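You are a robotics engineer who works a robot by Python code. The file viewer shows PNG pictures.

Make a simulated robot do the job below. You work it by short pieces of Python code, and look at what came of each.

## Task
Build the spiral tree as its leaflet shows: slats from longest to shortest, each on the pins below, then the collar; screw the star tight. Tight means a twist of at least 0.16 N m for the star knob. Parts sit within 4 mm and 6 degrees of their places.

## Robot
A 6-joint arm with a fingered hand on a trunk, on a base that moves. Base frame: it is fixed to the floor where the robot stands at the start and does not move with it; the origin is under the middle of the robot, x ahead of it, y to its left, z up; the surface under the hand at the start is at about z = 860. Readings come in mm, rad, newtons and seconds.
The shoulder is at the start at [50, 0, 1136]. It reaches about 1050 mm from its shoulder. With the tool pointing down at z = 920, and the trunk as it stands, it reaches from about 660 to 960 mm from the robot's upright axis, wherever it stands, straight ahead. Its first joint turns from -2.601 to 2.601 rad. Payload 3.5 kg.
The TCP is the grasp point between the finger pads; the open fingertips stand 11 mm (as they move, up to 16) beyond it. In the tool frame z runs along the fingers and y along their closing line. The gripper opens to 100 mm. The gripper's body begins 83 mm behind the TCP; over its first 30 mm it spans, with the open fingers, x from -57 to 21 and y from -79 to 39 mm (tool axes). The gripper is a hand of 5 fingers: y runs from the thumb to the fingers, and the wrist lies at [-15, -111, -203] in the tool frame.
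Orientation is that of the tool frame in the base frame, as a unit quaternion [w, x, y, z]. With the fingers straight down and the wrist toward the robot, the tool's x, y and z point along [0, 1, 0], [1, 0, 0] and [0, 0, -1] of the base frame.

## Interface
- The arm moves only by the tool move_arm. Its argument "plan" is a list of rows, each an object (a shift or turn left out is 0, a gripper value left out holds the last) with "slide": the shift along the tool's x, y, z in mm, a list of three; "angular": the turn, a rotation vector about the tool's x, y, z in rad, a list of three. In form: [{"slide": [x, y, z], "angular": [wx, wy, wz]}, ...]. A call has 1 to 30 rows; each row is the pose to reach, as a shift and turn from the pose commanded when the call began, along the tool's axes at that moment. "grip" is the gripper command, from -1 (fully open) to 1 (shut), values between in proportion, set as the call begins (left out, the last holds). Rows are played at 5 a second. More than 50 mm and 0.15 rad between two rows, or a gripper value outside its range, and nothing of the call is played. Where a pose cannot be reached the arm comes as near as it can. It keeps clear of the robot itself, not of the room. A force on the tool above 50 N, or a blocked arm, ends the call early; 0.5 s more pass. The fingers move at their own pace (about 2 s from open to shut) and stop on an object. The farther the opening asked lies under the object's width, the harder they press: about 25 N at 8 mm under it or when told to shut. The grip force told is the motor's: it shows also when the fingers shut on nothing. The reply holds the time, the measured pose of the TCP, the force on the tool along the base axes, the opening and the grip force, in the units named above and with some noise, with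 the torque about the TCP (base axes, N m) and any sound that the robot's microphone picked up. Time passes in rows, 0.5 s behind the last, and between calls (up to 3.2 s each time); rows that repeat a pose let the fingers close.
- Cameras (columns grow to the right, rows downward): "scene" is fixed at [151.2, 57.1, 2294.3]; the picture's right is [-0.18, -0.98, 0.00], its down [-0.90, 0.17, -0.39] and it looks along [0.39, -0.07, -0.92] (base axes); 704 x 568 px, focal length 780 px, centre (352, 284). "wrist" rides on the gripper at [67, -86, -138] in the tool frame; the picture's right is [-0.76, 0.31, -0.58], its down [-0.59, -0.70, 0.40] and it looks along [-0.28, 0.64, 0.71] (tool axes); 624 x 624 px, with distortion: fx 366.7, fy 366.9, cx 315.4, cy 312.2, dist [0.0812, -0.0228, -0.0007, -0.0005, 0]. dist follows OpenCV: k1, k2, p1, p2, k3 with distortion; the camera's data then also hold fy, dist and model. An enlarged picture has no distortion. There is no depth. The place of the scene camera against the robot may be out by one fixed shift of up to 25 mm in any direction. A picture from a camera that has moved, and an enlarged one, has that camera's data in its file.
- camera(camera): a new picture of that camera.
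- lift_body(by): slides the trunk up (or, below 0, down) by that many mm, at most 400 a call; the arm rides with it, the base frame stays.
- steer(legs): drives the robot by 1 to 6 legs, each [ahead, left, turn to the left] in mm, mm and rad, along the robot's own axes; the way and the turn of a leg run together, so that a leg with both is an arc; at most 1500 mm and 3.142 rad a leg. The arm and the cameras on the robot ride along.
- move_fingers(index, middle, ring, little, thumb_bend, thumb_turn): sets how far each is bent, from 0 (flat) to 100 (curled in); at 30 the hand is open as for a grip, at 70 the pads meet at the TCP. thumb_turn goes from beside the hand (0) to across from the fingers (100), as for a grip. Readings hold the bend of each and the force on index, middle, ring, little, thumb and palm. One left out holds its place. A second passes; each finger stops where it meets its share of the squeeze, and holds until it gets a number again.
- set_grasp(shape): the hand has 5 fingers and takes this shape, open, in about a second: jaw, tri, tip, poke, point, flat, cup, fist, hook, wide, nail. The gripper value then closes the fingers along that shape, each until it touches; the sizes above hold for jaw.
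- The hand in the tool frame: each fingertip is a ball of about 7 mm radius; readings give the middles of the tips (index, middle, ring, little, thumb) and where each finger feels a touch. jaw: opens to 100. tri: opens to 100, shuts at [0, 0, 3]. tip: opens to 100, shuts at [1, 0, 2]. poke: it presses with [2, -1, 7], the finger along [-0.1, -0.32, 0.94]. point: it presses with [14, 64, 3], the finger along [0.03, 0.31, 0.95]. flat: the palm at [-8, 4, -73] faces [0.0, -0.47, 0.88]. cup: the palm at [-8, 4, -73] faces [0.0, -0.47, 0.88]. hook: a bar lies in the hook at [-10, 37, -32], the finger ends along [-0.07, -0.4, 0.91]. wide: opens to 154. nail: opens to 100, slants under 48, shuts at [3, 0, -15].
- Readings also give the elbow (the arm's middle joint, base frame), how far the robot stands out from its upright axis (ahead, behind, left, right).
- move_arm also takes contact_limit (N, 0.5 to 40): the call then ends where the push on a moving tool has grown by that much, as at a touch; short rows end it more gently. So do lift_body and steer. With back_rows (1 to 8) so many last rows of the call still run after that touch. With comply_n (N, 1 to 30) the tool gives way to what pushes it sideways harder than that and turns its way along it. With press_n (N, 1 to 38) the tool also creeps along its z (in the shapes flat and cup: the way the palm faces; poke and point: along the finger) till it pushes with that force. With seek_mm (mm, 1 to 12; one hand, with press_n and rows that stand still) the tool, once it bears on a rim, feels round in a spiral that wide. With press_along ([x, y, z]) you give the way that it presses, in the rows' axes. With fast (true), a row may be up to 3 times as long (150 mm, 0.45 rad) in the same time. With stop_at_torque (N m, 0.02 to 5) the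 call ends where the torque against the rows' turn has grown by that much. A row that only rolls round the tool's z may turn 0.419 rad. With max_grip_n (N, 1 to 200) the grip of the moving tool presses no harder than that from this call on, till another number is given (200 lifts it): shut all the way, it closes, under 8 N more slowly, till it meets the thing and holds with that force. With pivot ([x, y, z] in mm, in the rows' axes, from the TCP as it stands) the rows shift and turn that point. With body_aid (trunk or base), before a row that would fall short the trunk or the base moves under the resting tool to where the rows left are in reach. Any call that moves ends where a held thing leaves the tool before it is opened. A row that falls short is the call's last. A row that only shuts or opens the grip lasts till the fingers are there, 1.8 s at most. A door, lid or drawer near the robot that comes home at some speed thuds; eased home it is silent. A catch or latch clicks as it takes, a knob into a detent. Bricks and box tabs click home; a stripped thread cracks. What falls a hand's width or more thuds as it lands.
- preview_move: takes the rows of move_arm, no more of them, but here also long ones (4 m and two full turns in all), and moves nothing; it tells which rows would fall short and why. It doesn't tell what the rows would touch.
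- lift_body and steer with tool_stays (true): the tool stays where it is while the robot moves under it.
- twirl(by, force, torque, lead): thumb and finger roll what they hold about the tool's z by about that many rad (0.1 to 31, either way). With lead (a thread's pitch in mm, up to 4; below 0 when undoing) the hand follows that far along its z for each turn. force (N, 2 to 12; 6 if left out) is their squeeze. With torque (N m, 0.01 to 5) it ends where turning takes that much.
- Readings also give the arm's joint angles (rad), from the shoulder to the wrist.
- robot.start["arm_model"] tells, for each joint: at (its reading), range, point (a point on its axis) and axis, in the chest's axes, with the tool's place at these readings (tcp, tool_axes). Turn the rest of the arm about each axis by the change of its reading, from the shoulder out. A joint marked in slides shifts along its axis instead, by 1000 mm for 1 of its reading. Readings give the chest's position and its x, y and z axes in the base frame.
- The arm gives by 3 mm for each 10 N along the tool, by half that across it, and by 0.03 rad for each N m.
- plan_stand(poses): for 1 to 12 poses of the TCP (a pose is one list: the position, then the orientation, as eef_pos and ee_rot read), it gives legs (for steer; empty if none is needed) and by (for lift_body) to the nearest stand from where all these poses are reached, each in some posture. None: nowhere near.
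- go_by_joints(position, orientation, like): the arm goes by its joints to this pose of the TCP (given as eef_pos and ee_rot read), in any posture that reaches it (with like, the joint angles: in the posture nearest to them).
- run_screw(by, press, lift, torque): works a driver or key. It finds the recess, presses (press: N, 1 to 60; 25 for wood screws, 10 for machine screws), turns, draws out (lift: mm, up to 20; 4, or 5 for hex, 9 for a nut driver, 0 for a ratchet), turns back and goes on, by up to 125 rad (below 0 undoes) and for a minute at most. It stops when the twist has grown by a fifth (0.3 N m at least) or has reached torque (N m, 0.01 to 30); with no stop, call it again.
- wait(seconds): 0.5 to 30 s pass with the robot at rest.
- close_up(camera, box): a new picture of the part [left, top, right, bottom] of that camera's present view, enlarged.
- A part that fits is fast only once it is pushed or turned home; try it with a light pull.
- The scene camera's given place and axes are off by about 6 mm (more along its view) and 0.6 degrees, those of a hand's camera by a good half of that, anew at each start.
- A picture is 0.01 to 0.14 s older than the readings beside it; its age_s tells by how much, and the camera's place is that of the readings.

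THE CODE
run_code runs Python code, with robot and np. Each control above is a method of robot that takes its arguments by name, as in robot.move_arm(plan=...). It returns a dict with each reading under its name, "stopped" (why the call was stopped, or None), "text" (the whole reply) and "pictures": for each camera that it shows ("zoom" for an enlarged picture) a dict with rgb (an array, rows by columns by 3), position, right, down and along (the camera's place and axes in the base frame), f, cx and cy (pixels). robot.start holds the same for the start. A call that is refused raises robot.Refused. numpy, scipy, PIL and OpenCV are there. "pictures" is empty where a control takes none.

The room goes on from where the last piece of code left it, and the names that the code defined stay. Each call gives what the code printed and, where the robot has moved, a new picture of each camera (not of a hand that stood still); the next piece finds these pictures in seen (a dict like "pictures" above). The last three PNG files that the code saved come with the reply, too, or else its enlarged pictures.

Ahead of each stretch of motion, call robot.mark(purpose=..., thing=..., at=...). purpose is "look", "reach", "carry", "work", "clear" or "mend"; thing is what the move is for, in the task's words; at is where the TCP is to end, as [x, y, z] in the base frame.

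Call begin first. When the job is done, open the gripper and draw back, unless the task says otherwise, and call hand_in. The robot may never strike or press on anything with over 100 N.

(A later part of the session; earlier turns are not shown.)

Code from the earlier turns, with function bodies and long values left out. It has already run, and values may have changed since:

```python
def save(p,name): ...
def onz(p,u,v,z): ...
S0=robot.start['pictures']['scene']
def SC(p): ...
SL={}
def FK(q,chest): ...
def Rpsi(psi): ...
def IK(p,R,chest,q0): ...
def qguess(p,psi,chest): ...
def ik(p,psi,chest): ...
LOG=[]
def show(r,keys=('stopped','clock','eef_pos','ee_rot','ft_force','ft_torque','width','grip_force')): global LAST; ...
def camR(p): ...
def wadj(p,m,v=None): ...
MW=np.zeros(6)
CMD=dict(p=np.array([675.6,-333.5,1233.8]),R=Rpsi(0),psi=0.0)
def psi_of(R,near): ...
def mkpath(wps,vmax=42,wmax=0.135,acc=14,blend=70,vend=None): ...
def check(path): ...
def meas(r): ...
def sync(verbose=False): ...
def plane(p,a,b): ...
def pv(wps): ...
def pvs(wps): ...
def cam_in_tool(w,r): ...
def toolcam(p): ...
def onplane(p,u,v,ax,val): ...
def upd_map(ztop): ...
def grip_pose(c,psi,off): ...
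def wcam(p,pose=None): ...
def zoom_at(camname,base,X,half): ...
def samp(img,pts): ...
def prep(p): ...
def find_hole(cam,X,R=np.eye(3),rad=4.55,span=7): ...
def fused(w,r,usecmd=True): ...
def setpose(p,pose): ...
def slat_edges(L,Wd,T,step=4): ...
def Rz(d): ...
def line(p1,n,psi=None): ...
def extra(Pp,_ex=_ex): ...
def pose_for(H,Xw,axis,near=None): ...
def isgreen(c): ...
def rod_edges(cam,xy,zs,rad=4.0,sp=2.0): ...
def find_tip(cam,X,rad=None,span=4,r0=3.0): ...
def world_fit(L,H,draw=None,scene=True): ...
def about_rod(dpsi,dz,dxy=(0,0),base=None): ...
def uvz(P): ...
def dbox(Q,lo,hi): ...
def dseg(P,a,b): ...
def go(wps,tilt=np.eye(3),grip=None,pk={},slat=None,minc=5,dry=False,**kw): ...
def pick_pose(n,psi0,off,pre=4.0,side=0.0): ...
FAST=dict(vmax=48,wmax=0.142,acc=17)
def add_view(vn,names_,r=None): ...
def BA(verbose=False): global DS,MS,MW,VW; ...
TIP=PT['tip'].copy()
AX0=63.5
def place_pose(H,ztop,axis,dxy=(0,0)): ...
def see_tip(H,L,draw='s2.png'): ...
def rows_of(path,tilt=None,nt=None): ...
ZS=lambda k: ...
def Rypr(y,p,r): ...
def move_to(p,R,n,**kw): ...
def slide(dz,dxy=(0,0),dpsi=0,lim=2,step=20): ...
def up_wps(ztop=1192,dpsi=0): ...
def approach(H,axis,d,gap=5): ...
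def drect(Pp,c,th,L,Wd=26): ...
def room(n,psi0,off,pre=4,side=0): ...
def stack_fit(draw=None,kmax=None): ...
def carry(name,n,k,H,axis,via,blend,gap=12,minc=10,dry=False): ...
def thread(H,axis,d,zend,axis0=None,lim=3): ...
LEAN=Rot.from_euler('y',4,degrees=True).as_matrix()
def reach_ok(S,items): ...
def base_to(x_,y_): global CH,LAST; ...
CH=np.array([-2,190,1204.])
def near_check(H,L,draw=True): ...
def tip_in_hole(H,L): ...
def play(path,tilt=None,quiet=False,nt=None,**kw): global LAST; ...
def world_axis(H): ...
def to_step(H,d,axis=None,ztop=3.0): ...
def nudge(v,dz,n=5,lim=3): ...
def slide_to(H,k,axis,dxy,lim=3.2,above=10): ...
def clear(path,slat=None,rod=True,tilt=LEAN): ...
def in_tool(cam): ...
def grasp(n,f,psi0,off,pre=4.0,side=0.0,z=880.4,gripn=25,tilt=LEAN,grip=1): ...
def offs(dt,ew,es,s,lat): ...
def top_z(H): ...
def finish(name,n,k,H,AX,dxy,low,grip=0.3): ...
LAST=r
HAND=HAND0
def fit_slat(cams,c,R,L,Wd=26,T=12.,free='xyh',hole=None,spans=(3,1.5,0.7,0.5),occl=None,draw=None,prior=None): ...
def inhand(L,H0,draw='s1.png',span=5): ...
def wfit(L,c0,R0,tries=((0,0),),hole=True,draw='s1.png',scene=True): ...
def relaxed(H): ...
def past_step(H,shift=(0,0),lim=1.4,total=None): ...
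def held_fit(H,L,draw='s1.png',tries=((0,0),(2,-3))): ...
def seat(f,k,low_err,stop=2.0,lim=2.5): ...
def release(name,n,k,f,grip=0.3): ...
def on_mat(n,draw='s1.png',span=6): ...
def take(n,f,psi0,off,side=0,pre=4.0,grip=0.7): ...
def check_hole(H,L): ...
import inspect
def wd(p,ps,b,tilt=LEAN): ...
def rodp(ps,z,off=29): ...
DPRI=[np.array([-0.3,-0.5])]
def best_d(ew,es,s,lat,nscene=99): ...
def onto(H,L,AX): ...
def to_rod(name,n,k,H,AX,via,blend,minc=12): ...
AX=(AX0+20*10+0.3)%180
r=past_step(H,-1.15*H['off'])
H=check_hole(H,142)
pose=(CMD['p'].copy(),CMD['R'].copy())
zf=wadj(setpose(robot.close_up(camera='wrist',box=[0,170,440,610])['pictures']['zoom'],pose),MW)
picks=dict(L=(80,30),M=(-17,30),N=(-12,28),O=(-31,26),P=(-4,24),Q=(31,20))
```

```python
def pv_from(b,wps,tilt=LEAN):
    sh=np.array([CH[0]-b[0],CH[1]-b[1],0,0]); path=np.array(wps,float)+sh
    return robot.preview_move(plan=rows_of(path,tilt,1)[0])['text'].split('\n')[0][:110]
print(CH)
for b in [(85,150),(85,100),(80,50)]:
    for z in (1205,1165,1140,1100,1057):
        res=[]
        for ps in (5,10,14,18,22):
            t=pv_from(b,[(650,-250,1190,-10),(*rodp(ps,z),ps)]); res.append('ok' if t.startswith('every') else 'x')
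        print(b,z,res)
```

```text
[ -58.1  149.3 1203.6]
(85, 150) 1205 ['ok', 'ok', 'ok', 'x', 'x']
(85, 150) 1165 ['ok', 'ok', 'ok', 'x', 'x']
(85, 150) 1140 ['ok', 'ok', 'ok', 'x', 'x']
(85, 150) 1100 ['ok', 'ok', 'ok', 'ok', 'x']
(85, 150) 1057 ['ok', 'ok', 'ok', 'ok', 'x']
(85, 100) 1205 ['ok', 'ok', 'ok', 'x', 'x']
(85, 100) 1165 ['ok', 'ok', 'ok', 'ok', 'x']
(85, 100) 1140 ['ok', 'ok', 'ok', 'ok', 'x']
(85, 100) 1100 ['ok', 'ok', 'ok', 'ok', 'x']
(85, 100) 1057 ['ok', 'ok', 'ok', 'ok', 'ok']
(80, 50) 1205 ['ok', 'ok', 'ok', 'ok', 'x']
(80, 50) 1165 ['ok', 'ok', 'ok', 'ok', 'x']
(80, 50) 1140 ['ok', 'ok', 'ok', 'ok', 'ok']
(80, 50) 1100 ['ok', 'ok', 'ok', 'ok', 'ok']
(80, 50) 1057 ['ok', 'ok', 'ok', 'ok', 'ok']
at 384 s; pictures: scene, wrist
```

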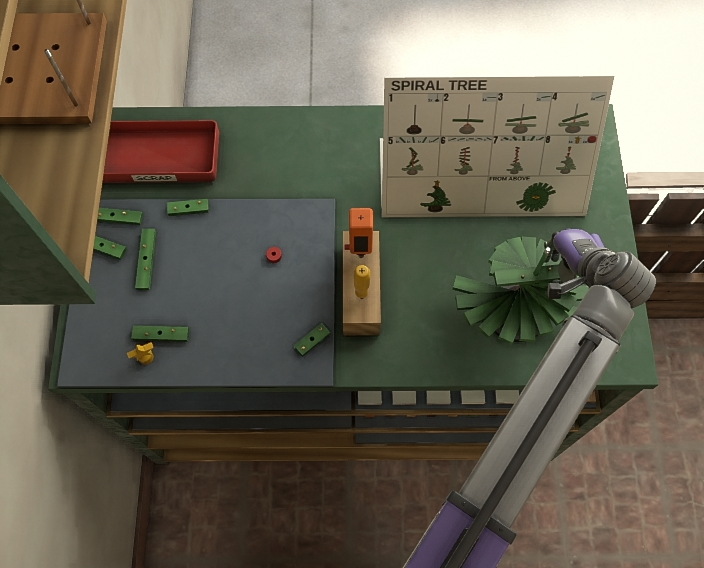

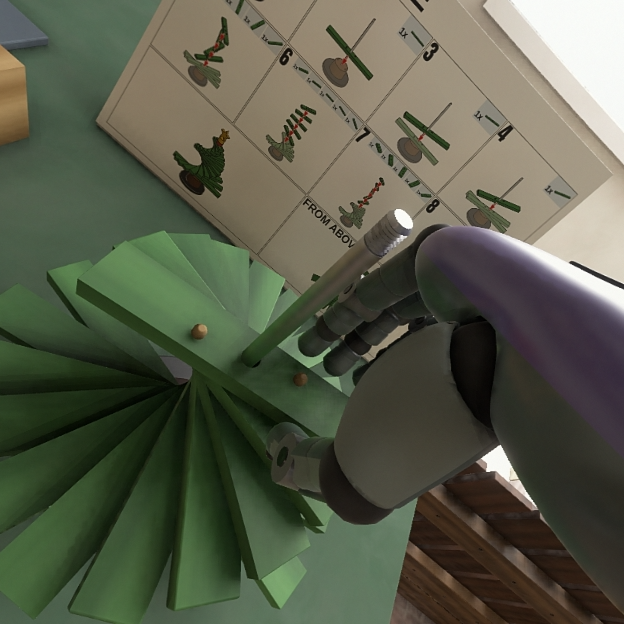

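```python
print({k:v for k,v in LAST.items() if 'out' in k or 'stands' in k})
for b in [(95,110),(100,90),(105,80),(110,60),(115,100)]:
    out=[]
    for n,(p0,off) in picks.items():
        g,ps,_=pick_pose(n,p0,off); out.append((n,round(wd([*g,881],ps,b)),round(wd([*g,945],ps,b))))
    res=[]
    for z,ps in ((1205,12),(1165,14),(1067,20),(1067,22),(1057,22),(1057,24)):
        t=pv_from(b,[(650,-250,1190,-10),(*rodp(ps,z),ps)]); res.append('ok' if t.startswith('every') else 'x')
    for z,ps in ((1205,-140),(1165,-140),(1140,-143),(1069,-143)):
        t=pv_from(b,[(650,-250,1190,-10),(650,-250,1190,-80),(*rodp(ps,z),ps)]); res.append('ok' if t.startswith('every') else 'x')
    print(b,out,res)
```

```text
{"joints allow a turn about the tool's z of": [2.094, -0.524], 'stands out': [755.0, 351.0, 310.0, 585.0]}
(95, 110) [('L', 799, 791), ('M', 781, 774), ('N', 506, 495), ('O', 747, 739), ('P', 737, 730), ('Q', 477, 465)] ['ok', 'ok', 'ok', 'x', 'x', 'x', 'ok', 'ok', 'ok', 'ok']
(100, 90) [('L', 798, 790), ('M', 784, 777), ('N', 510, 499), ('O', 752, 744), ('P', 736, 728), ('Q', 466, 454)] ['ok', 'ok', 'ok', 'x', 'ok', 'x', 'ok', 'ok', 'ok', 'ok']
(105, 80) [('L', 795, 788), ('M', 784, 777), ('N', 510, 499), ('O', 753, 745), ('P', 733, 725), ('Q', 459, 447)] ['ok', 'ok', 'ok', 'x', 'ok', 'x', 'ok', 'ok', 'ok', 'ok']
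(110, 60) [('L', 795, 788), ('M', 788, 781), ('N', 516, 505), ('O', 759, 751), ('P', 733, 725), ('Q', 450, 437)] ['ok', 'ok', 'ok', 'ok', 'ok', 'x', 'ok', 'ok', 'ok', 'ok']
(115, 100) [('L', 781, 774), ('M', 767, 759), ('N', 493, 481), ('O', 734, 727), ('P', 720, 712), ('Q', 455, 443)] ['ok', 'ok', 'ok', 'x', 'x', 'x', 'ok', 'ok', 'ok', 'ok']
at 384 s; pictures: scene, wrist
```

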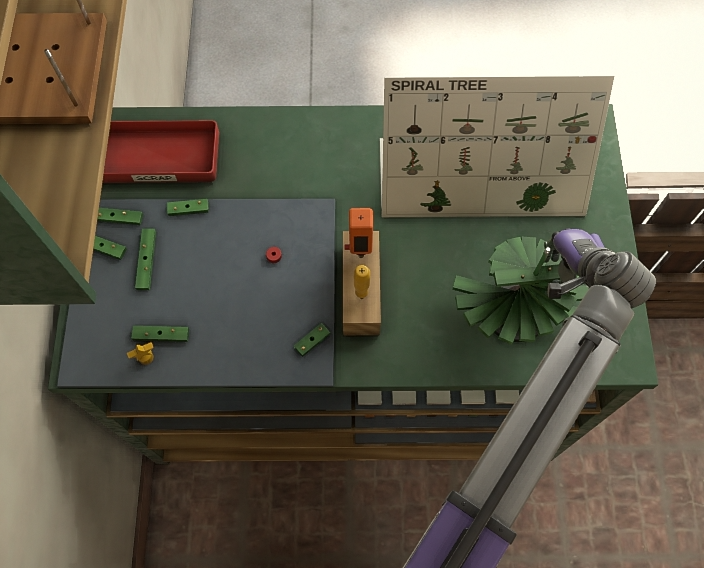

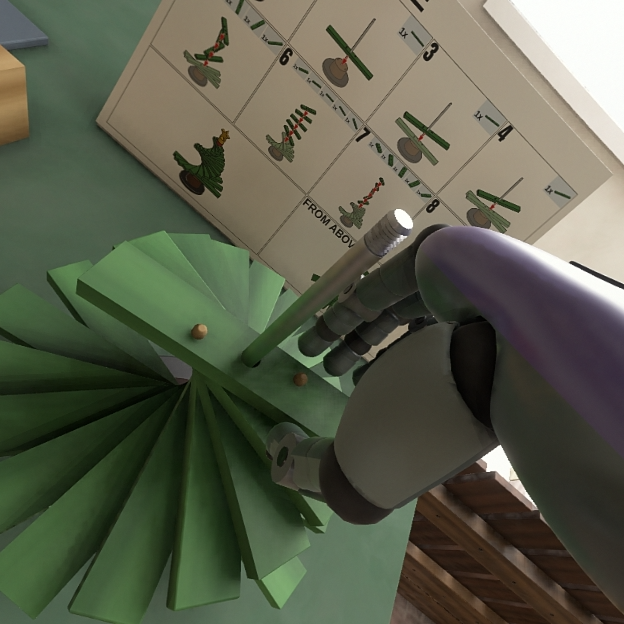

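```python
g,ps,ax=pick_pose('L',80,29)
robot.mark(purpose='clear',thing='eleventh slat',at=[610.,170.,1170.])
wps=up_wps(1188,0)+[(610,170,1170,28)]
r=go(wps,tilt=LEAN,pk=dict(blend=[15,50],**FAST),minc=5)
robot.mark(purpose='reach',thing='twelfth slat',at=[float(g[0]),float(g[1]),880.4])
base_to(108,55)
wps=[(g[0]-20,g[1]-60,1000,ps-8),(g[0],g[1],960,ps),(*g,918,ps)]
p=go(wps,tilt=LEAN,pk=dict(blend=[100,30],**FAST),dry=True); print(CMD['p'])
```

```text
17 rows; clearance {'rod': (12, 0, 14)}
t 389.0 stop  pos [ 610.5  171.  1170.6] err [0.5 1.  0.6] mrad [ 1. -3.  2.] F [-0.6, 0.1, 0.2] T [-0.03, -0.02, 0.01] w 35.8 gf 0.1 []
None [111.1, 53.6, 0.0] [776.6, 73.4, 1169.9] [109.5, 50.8, 1203.1]
sync [ 776.07   75.01 1170.22] [166.07 -94.99   0.22] [ 1.66 -1.18  0.79] 1.2863701377789312
12 rows; clearance {}
every row is in reach
[ 776.07   75.01 1170.22]
at 391 s; pictures: scene, wrist
```

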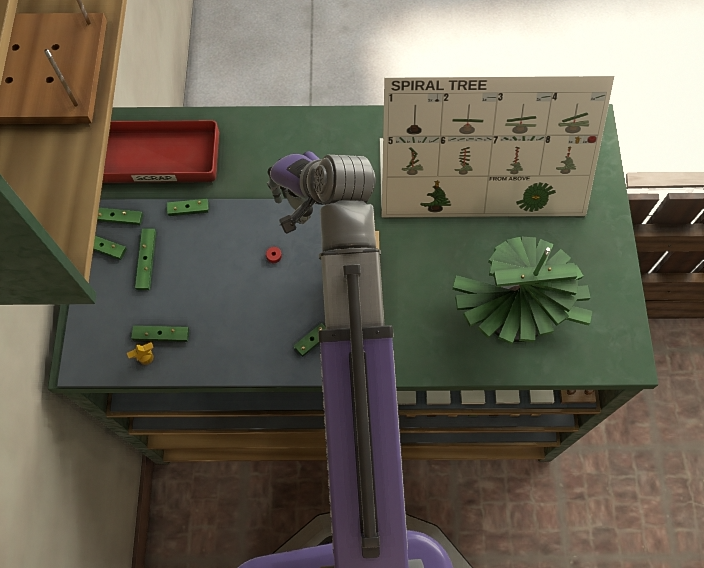

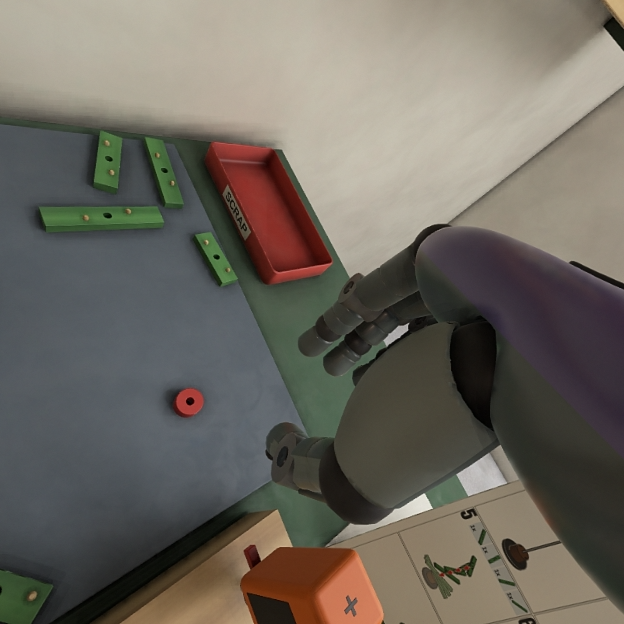

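```python
r=go(wps,tilt=LEAN,pk=dict(blend=[100,30],**FAST),minc=10)
f=on_mat('L'); print(f['ok'],LAST['fingertips'])
```

```text
12 rows; clearance {}
t 393.7 stop  pos [902.  370.1 919. ] err [ 0.77 -0.13  1.  ] mrad [ 0.  2. -4.] F [-0.2, -0.5, -1.0] T [0.01, -0.01, 0.01] w 35.8 gf 0.0 []
L moved [-1.03  0.12] 0.14 hole r 4.63 e 0.03 [142, 70] rms 0.24 W 25.90
True [[5.8, 25.8, 4.9], [-11.4, 24.1, 3.8], [-28.0, 25.3, -0.2], [-42.3, 27.4, -11.1], [-0.3, -24.3, 2.1]]
at 394 s; pictures: scene, wrist, s1.png
```

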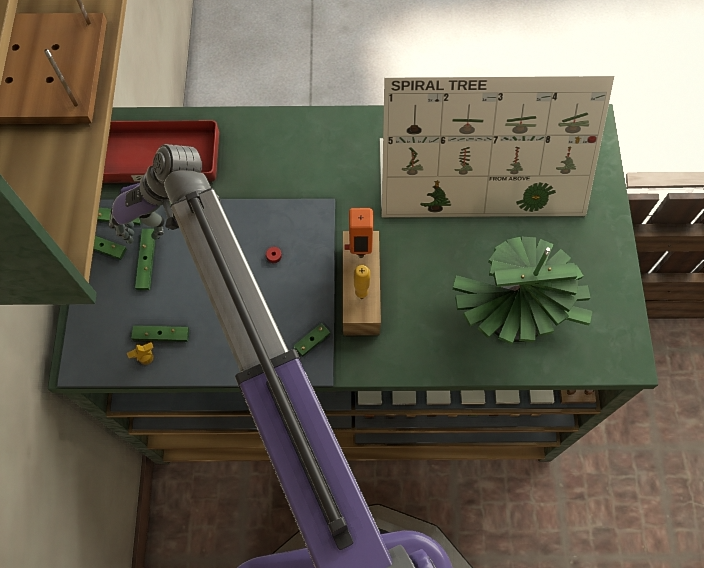

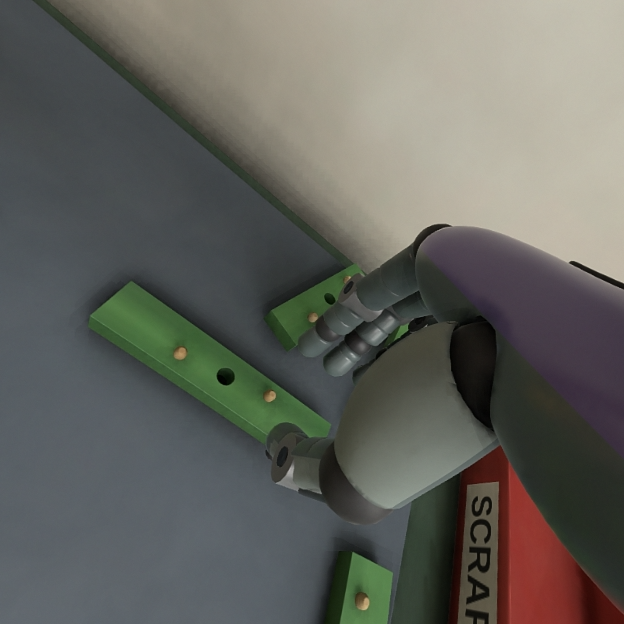

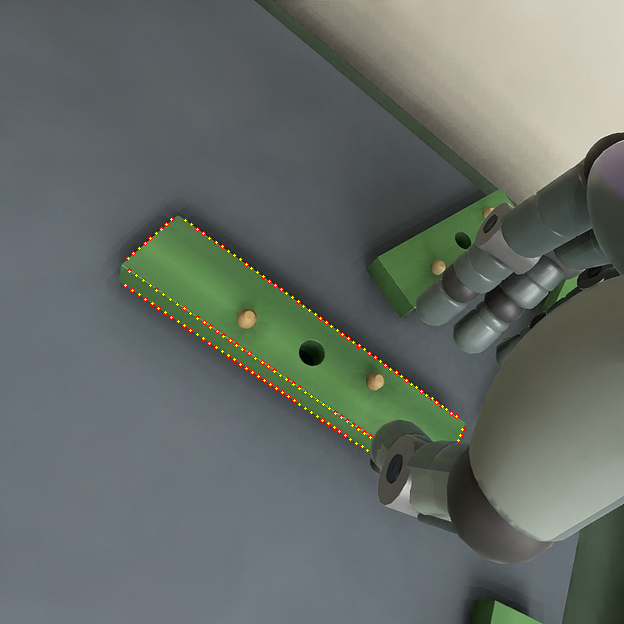

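```python
H=take('L',f,80,29); AXh=96; print(H['c'],H['eul'])
H['c']=H['c']+[0,0.4,-0.4]
c=CMD['p']; ps0=CMD['psi']
via=[(c[0]-2,c[1],945,ps0),(c[0]-40,c[1]-90,1020,ps0-12),(740,50,1185,25)]
p=carry('twelfth slat','L',11,H,AXh,via,[30,70,90],dry=True); print(p[-1])
```

```text
t 396.7 stop stopped in row 10: the force o pos [900.8 370.7 882.3] err [0.59 0.29 0.37] mrad [1. 0. 2.] F [-1.0, 1.0, 2.8] T [0.06, -0.04, 0.01] w 35.7 gf 0.0 []
[0.0, 2.4, 0.0, 0.1, 0.1, 0.0]
t 399.4 stop  pos [901.6 370.8 880.8] err [ 1.39  0.39 -1.13] mrad [-1.  0.  2.] F [0.8, 0.3, 1.0] T [-0.01, 0.01, 0.02] w 21.7 gf 20.6 []
[10.7, 3.7, 3.7, 0.0, 17.6, 0.0] [[4.8, 17.9, 4.1], [-10.9, 16.5, 2.3], [-28.4, 15.7, 0.5], [-42.5, 14.5, -11.2], [0.5, -18.7, 2.6]]
in hand [28.96  3.42  2.12] ypr [-6.52  3.99  0.07] WT [25.89 11.91] z0 0.08 n [122, 54] rms 0.15 hole r 4.61 e 0.05
[28.96  2.62  2.97] [-5.32  5.29  0.07]
25 {'rod': (40, 21, 50)}
every row is in reach
[ 644.17 -357.07 1164.51   11.3 ]
at 399 s; pictures: scene, wrist, s1.png
```

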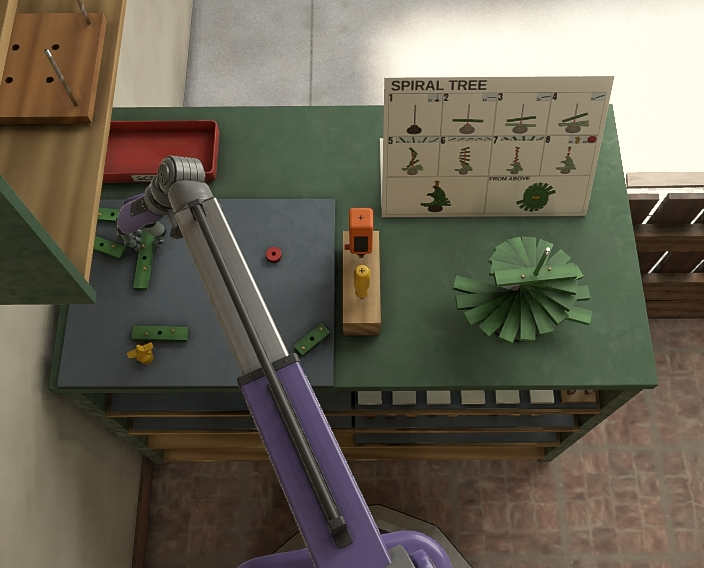

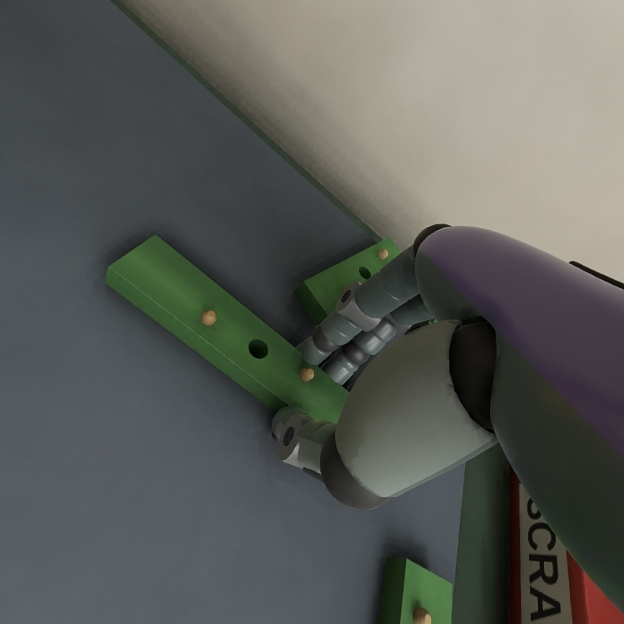

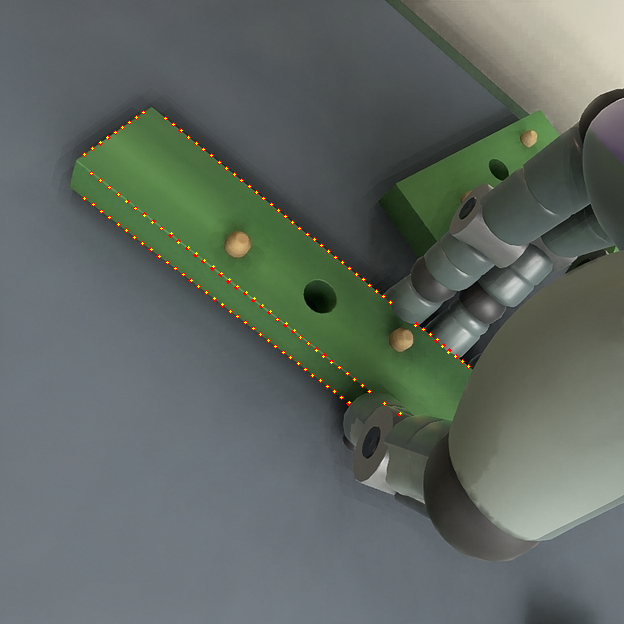

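```python
DPRI[0]=np.array([0.,0.])
H=to_rod('twelfth slat','L',11,H,AXh,via,[30,70,90]); print(top_z(H),H['off'],H['eul'])
```

```text
25 {'rod': (40, 21, 50)}
t 405.6 stop  pos [ 645.8 -357.4 1165.5] err [ 1.63 -0.33  0.99] mrad [-2. -2. -1.] F [-0.8, -0.3, -1.0] T [-0.02, 0.05, 0.0] w 20.1 gf 16.7 []
[9.1, 2.4, 2.7, 0.1, 14.4, 0.0] [[5.6, 17.7, 4.1], [-10.8, 18.0, 2.7], [-27.2, 16.1, 0.4], [-42.5, 14.5, -11.2], [0.2, -18.5, 1.9]]
in hand [28.23  2.49  3.42] ypr [-4.68  6.3   0.8 ] WT [25.96 11.95] z0 0.29 n [128, 54] rms 0.17 hole r 4.75 e 0.08
hole-rod: commanded frame [-0.29 -0.54] side by wrist -0.25 (rod -0.31) | scene [0.46 0.04] side 0.07 [136] heading 96.67 [96.65  1.31  0.98] s [0.08 1.  ]
d [-0.55 -0.35] true offset [ 0.26 -0.19]
t 407.7 stop  pos [ 643.4 -356.3 1143.4] err [-0.18  0.63 -0.52] mrad [-4.  7.  1.] F [0.2, 0.1, -1.1] T [-0.02, -0.01, 0.0] w 20.3 gf 17.2 []
[9.8, 2.2, 2.8, 0.0, 14.8, 0.1]
in hand [28.38  2.82  3.07] ypr [-4.59  5.59  1.44] WT [25.98 11.95] z0 0.26 n [129, 56] rms 0.17 hole r 4.84 e 0.06
tip seen [ 0.36 -0.28] side -0.26 rod 0.12 top-tip [-0.62  0.1   3.38] bottom-tip [-0.82  0.17 -8.62] ypr [96.09 -0.4   0.93] scene top-rod [-0.59  0.35] [137] s [0.07 1.  ]
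top at 3.4 offset [-0.75  0.2 ]
3.3783594106180317 [-0.75  0.2 ] [-4.59  5.59  1.44]
at 408 s; pictures: scene, wrist, s1.png
```

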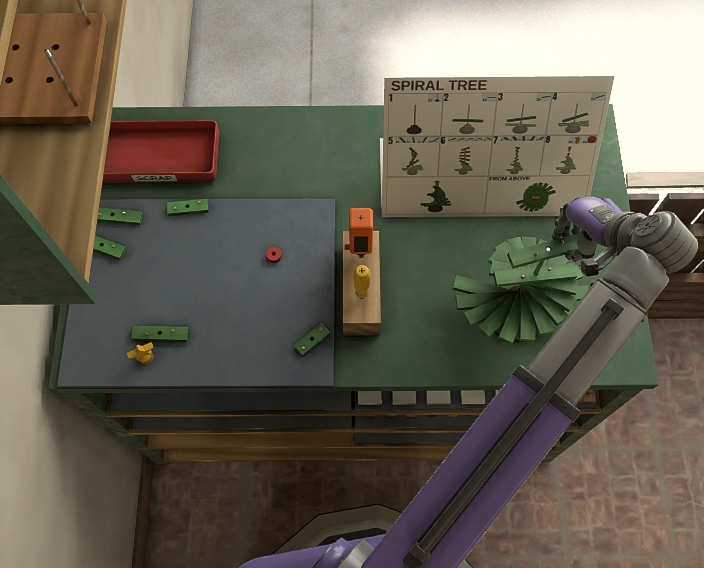

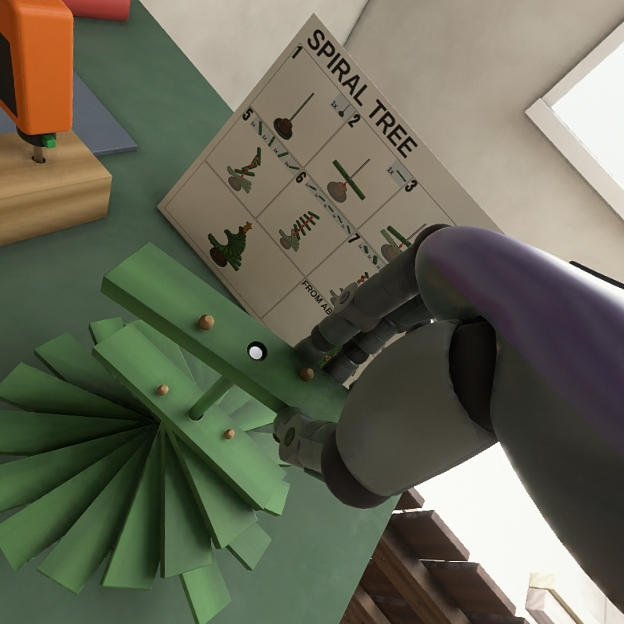

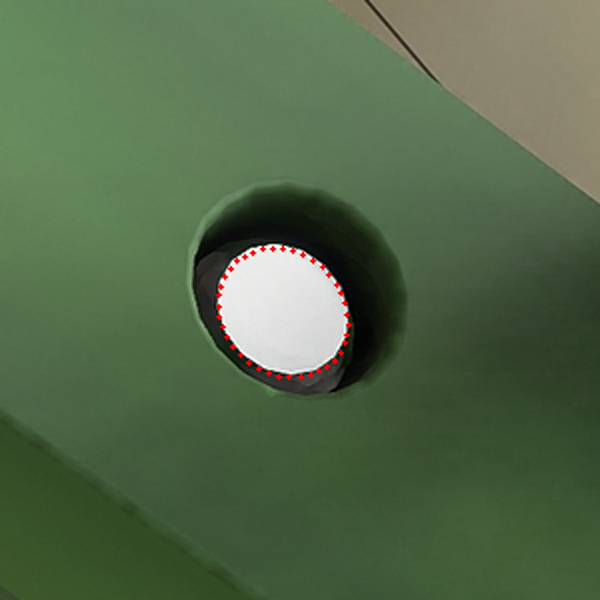

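```python
r=past_step(H,-1.0*H['off']); print(r['stopped'],r['finger forces'])
H=check_hole(H,130); print(H['eul'])
AX=105.4
def slide_path(H,k,axis,dxy,above=10,fac=1.3):
    znow=(CMD['p']+CMD['R']@H['c'])[2]; dz=znow-ZS(k)-above; dpsi=(axis-world_axis(H)+90)%180-90
    n=max(1,int(np.ceil(dz/22))); ds=np.r_[[v for v in(1.5,4) if v<dz/n-1],np.linspace(0,dz,n+1)[1:]]
    return np.array([about_rod(dpsi*min(1,d_/dz*fac),-d_,np.array(dxy)*min(1,(i+1)/2)) for i,d_ in enumerate(ds)])
p=slide_path(H,11,AX,-0.8*H['off'],fac=1.0); print(p); print(robot.preview_move(plan=rows_of(p)[0])['text'].split('\n')[0])
```

```text
t 409.6 stop  pos [ 646.1 -357.9 1138.8] err [ 1.76 -0.78 -0.15] mrad [-4.  7.  1.] F [0.8, 1.1, -0.2] T [0.02, 0.01, 0.0] w 20.4 gf 17.0 []
None [9.5, 2.1, 2.6, 0.1, 14.4, 0.0]
in hand [28.77  2.75  3.21] ypr [-4.6   5.75  1.18] WT [25.99 11.96] z0 0.30 n [126, 55] rms 0.21 hole r 4.88 e 0.07
tip seen [-0.12 -0.28] side -0.29 rod 0.12 top-tip [ 0.48  0.28 -1.71] bottom-tip [  0.33   0.32 -13.71] ypr [96.08 -0.25  0.67] scene top-rod [0.58 0.12] [135] s [0.06 1.  ]
top at -1.7 offset [0.43 0.27]
[-4.6   5.75  1.18]
[[ 644.26 -357.22 1137.45   10.85]
 [ 644.25 -357.32 1134.95   11.16]
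 [ 645.17 -357.2  1120.63   12.98]
 [ 646.33 -357.01 1102.31   15.31]
 [ 647.49 -356.76 1083.99   17.64]
 [ 648.64 -356.48 1065.67   19.97]]
every row is in reach
at 410 s; pictures: scene, wrist, s1.png
```

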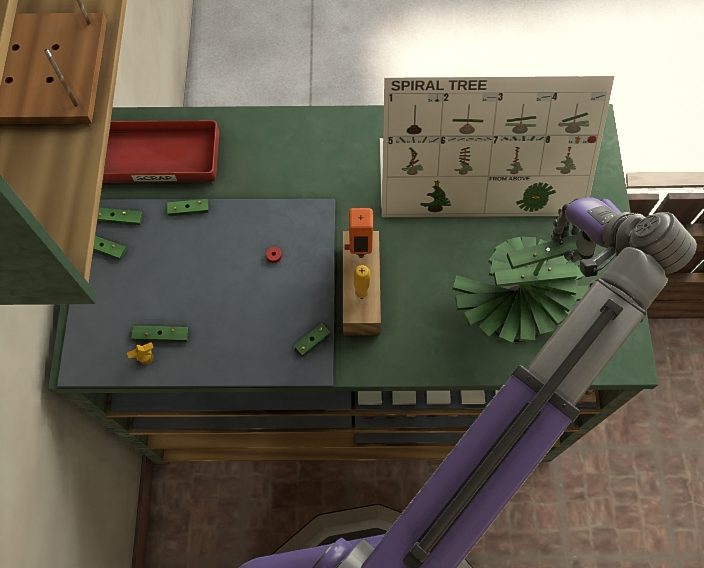

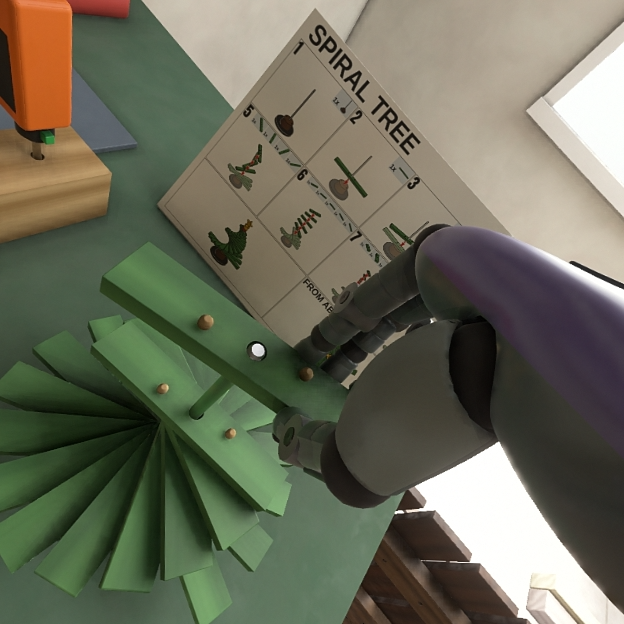

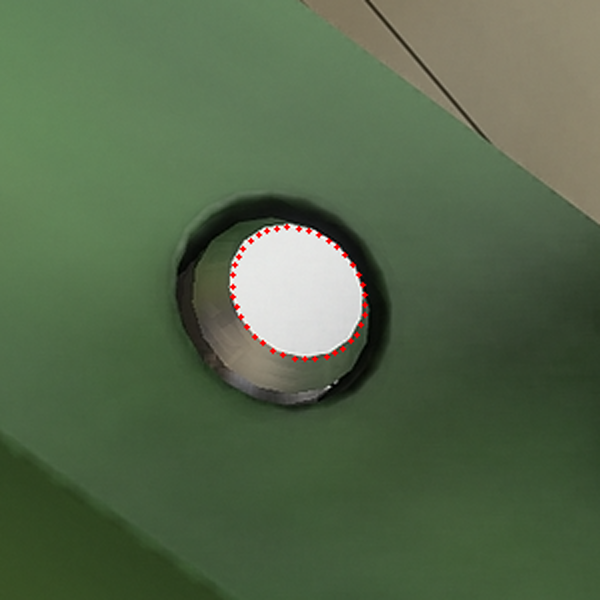

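```python
r=play(p,contact_limit=3.2); print(r['finger forces'])
f=held_fit(H,130,draw=None)
assert not r['stopped'] and abs(f['eul'][1])<3
r=seat(f,11,2.6); print(r['finger forces'])
f=held_fit(H,130,draw='s1.png',tries=((0,0),(2,-2))); print(f['c'][2]-ZS(11), (f['head']-AX0-220+90)%180-90)
```

```text
t 413.2 stop  pos [ 649.  -355.8 1066.7] err [0.36 0.68 1.03] mrad [-3.  6. -3.] F [0.1, 0.1, -0.1] T [0.02, 0.0, 0.02] w 20.4 gf 16.5 []
[9.7, 2.1, 2.5, 0.0, 14.3, 0.1]
wrist [   0.1    -0.04 1065.21] [105.21  -0.27  -0.27] [119, 65] 0.12 scene: [-0.29 -0.69] 105.23 [147]
d [0.36 0.38] true offset [-0.25 -0.42]
heading error 1.7, lower 2.6
t 415.5 stop  pos [ 648.7 -356.1 1058.7] err [0.96 0.3  0.74] mrad [-3. -2.  1.] F [-0.4, -0.7, -0.9] T [-0.02, 0.0, 0.01] w 20.4 gf 17.3 []
[9.6, 2.1, 2.6, 0.0, 14.3, 0.1]
wrist [   0.24    0.26 1057.31] [103.16  -0.18  -0.5 ] [124, 63] 0.18 scene: [0.07 0.47] 103.27 [145]
d [ 0.16 -0.33] true offset [0.08 0.59]
1.811325930073508 -0.2866813073747778
at 416 s; pictures: scene, wrist, s1.png
```

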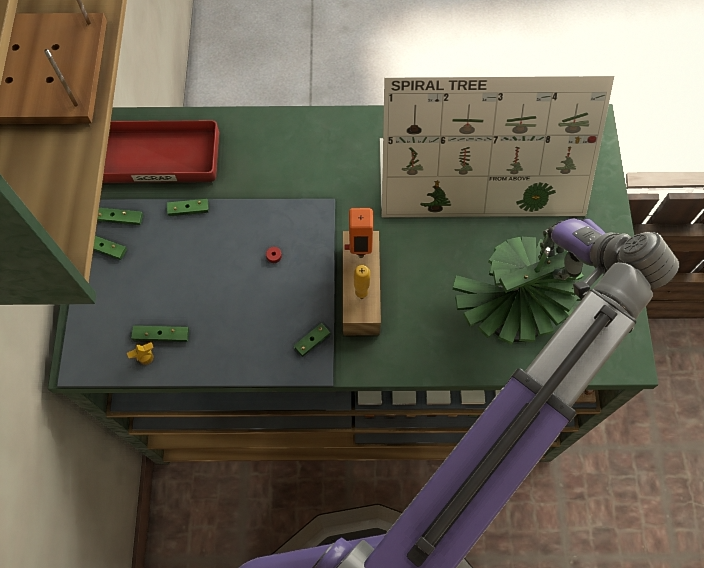

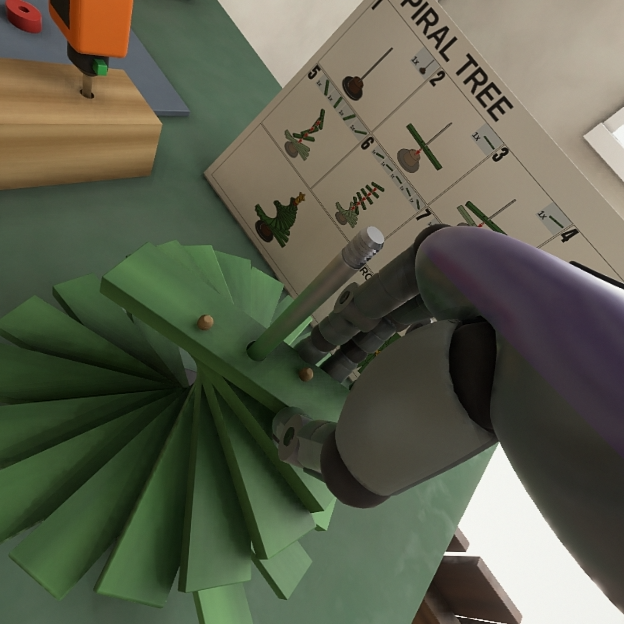

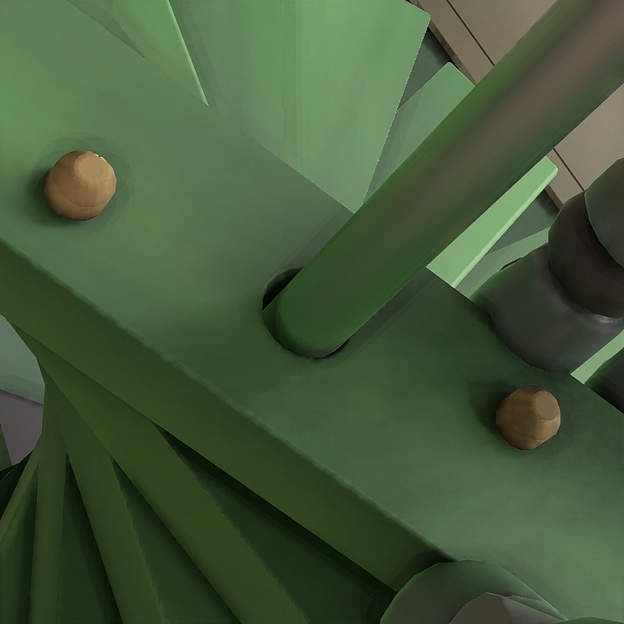

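```python
f2=release('twelfth slat','L',11,f,0.3); stack_fit()
g,ps,ax=pick_pose('M',-17,29)
wps=up_wps(1188,-8)+[(740,40,1180,0),(g[0]-25,g[1]-60,990,ps),(*g,955,ps),(*g,918,ps)]
p=go(wps,tilt=LEAN,pk=dict(blend=[15,50,100,60,25],**FAST),dry=True); print(room('M',-17,29))
```

```text
t 417.8 stop  pos [ 648.1 -356.  1059.3] err [ 0.36  0.4  -0.46] mrad [-3.  0.  1.] F [-0.8, -0.8, -0.4] T [-0.01, 0.0, 0.01] w 35.1 gf 0.1 []
wrist [   0.31   -0.27 1055.02] [103.78  -0.3    0.5 ] [131, 68] 0.15 scene: [-0.04  0.42] 103.81 [154]
seat error z -0.5 heading 0.3
heading errors [0.2, 1.0, 0.2, -0.6, 0.7, 0.8, 0.1, 1.0, 0.4, 1.7, 1.2, 0.2] top slat off [-0.1   0.53] rod tip [0.11 0.03]
25 rows; clearance {'cab': (32, 19, 19), 'wall': (58, 23, 20), 'rod': (16, 0, 11)}
every row is in reach
(array([973.7, 406.5]), np.float64(-13.2), {}, {'wall': (58, 0, 20)})
at 418 s; pictures: scene, wrist, 1160_zoom.png, 1161_zoom.png, 1162_zoom.png
```

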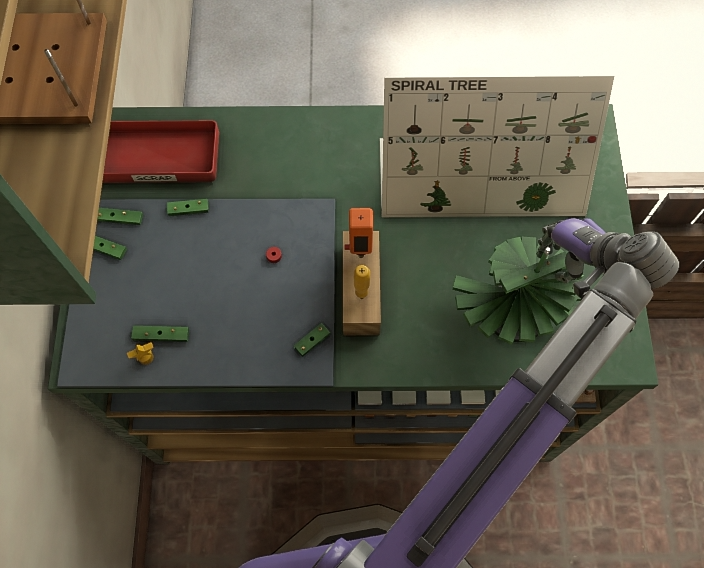

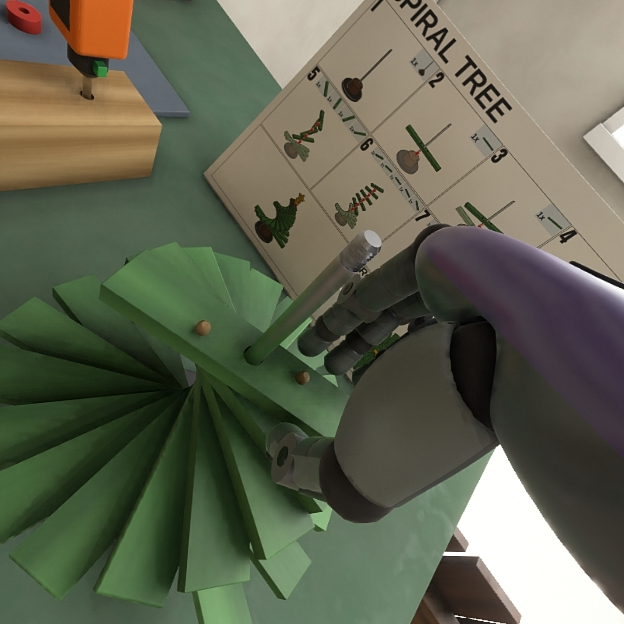

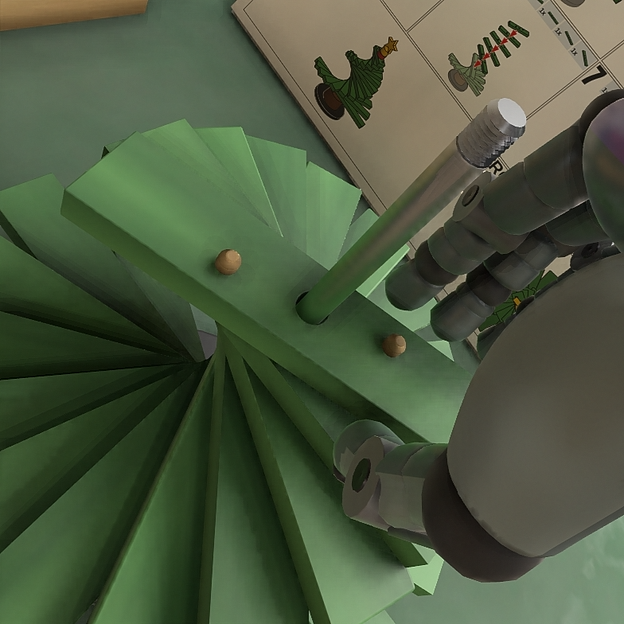

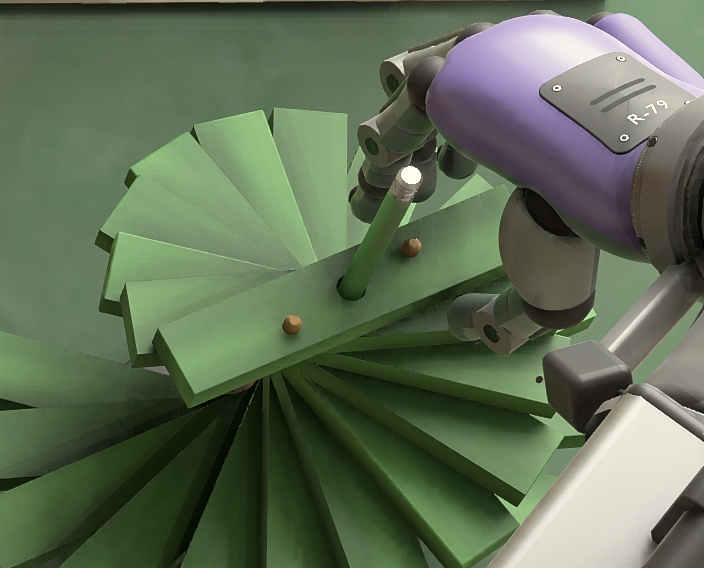

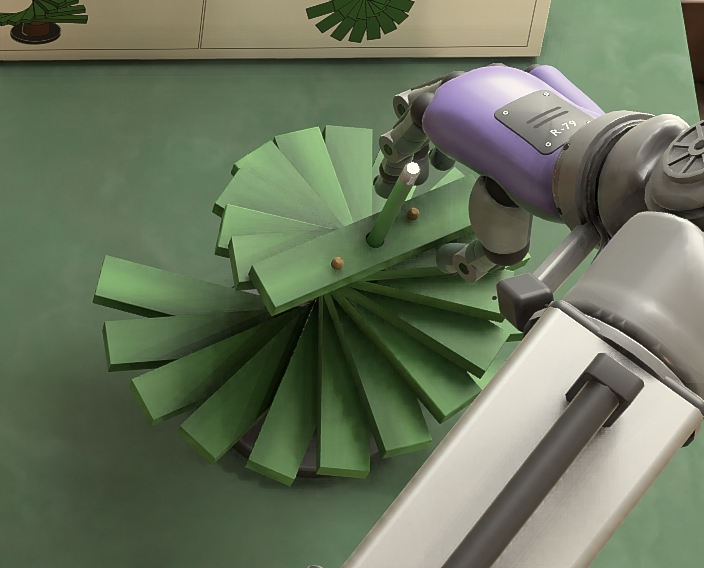

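```python
zs=SC(zoom_at('scene',SC(S0),[990,380,880],80)); save(zs,'s1.png')
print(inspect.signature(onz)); print(HAND)
for z in (860,880,900): print(z,uvz(np.array([onz(SC(S0),(160,183),z),onz(SC(S0),(160,170),z)])))
print(uvz(np.array([[*SL['M']['c'],881],[*SL['P']['c'],881]])))
```

```text
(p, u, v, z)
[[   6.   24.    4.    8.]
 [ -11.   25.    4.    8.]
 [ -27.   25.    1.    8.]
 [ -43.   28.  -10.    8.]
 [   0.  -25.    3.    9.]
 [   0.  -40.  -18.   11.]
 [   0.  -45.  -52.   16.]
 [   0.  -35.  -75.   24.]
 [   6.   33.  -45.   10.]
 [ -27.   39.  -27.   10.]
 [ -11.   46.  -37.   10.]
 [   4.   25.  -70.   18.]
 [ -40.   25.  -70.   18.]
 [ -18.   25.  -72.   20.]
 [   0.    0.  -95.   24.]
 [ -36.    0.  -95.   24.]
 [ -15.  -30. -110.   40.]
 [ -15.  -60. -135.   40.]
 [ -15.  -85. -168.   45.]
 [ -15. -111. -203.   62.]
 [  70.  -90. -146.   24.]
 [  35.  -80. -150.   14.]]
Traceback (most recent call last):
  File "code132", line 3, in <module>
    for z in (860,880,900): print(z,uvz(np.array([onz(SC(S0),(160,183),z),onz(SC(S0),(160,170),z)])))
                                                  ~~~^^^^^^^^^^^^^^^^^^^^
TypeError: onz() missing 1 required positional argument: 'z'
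at 418 s; pictures: s1.png
```

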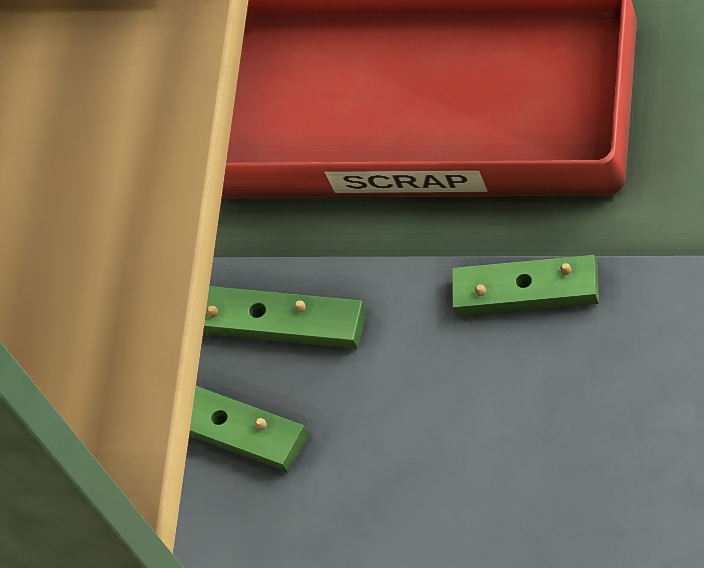

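```python
print(uvz(np.array([onz(zs,400,195,861),onz(zs,400,161,895),onz(zs,400,161,900),onz(zs,400,161,905)])))
print(uvz(np.array([[*SL['M']['c'],881],[*SL['P']['c'],881]])))
robot.mark(purpose='reach',thing='thirteenth slat',at=[float(g[0]),float(g[1]),880.4])
r=go(wps,tilt=LEAN,pk=dict(blend=[15,50,100,60,25],**FAST),minc=10)
f=on_mat('M'); print(f['ok'],LAST['fingertips'])
```

```text
[[528.05 980.6  861.  ]
 [520.16 983.39 895.  ]
 [518.66 980.37 900.  ]
 [517.16 977.35 905.  ]]
[[596.61 892.88 881.  ]
 [444.93 911.61 881.  ]]
25 rows; clearance {'cab': (32, 19, 19), 'wall': (58, 23, 20), 'rod': (16, 0, 11)}
t 423.8 stop  pos [973.6 407.2 917.9] err [-0.1   0.73 -0.1 ] mrad [3. 3. 2.] F [-0.1, -0.3, 0.0] T [-0.06, 0.02, 0.02] w 35.1 gf 0.1 []
M moved [ 0.35 -0.2 ] 0.91 hole r 4.72 e 0.09 [134, 70] rms 0.28 W 25.51
True [[5.7, 25.0, 4.1], [-11.6, 24.2, 2.5], [-27.6, 25.0, 1.2], [-43.6, 27.3, -11.0], [0.2, -24.9, 3.1]]
at 424 s; pictures: scene, wrist, s1.png
```

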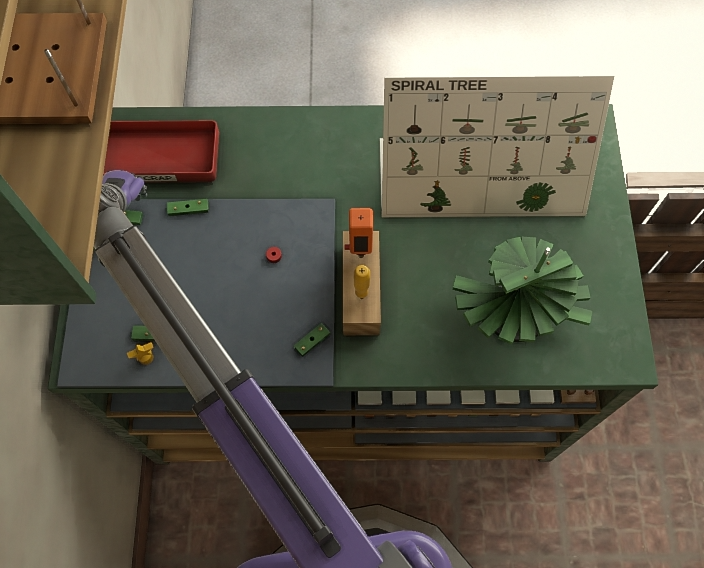

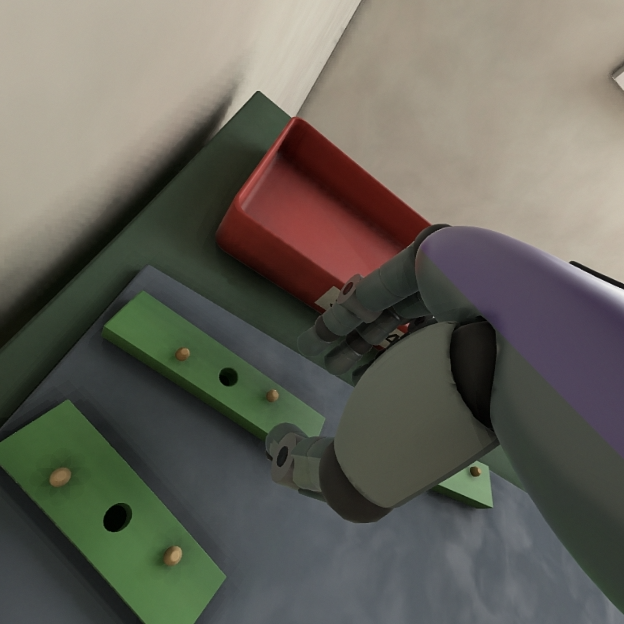

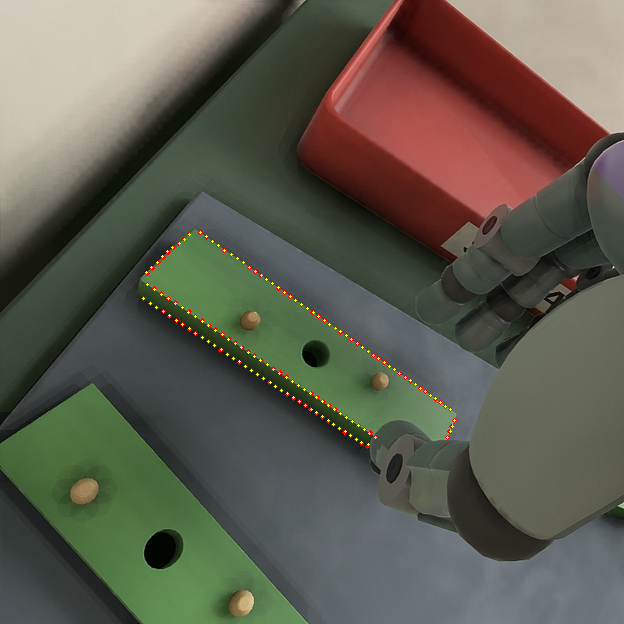

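```python
H=take('M',f,-17,25); AX=(AX0+20*12+0.2)%180; print(AX,H['c'],H['eul'])
H['c']=H['c']+[0,0.4,-0.4]
c=CMD['p']; ps0=CMD['psi']
print(place_pose(H,TIP[2]+24,AX))
```

```text
t 426.8 stop stopped in row 10: the force o pos [975.8 410.  881.5] err [ 0.19  0.03 -0.2 ] mrad [-1.  3. -6.] F [0.5, 0.4, 1.8] T [-0.06, -0.03, 0.04] w 34.4 gf 0.0 []
[0.0, 2.3, 0.0, 0.1, 0.0, 0.0]
t 429.5 stop  pos [975.6 410.1 881.2] err [-0.01  0.13 -0.5 ] mrad [-1.  5. -6.] F [-0.8, 0.0, 0.9] T [-0.03, -0.01, -0.02] w 19.3 gf 13.3 []
[8.7, 2.8, 1.9, 0.0, 13.3, 0.0] [[6.2, 17.6, 3.8], [-11.1, 17.6, 3.3], [-27.5, 15.7, 0.0], [-42.2, 13.3, -11.1], [0.2, -19.2, 2.6]]
in hand [25.09 -0.5   1.87] ypr [-2.65  3.83 -1.6 ] WT [25.13 11.84] z0 0.15 n [117, 54] rms 0.13 hole r 4.61 e 0.05
123.69999999999999 [25.09 -1.3   2.72] [-1.45  5.13 -1.6 ]
(array([ 656.58, -348.26, 1164.64]), np.float64(35.13951348606698), array([[ 1.  ,  0.  ,  0.09],
       [ 0.  ,  1.  , -0.03],
       [-0.08,  0.03,  1.  ]]))
at 430 s; pictures: scene, wrist, s1.png
```

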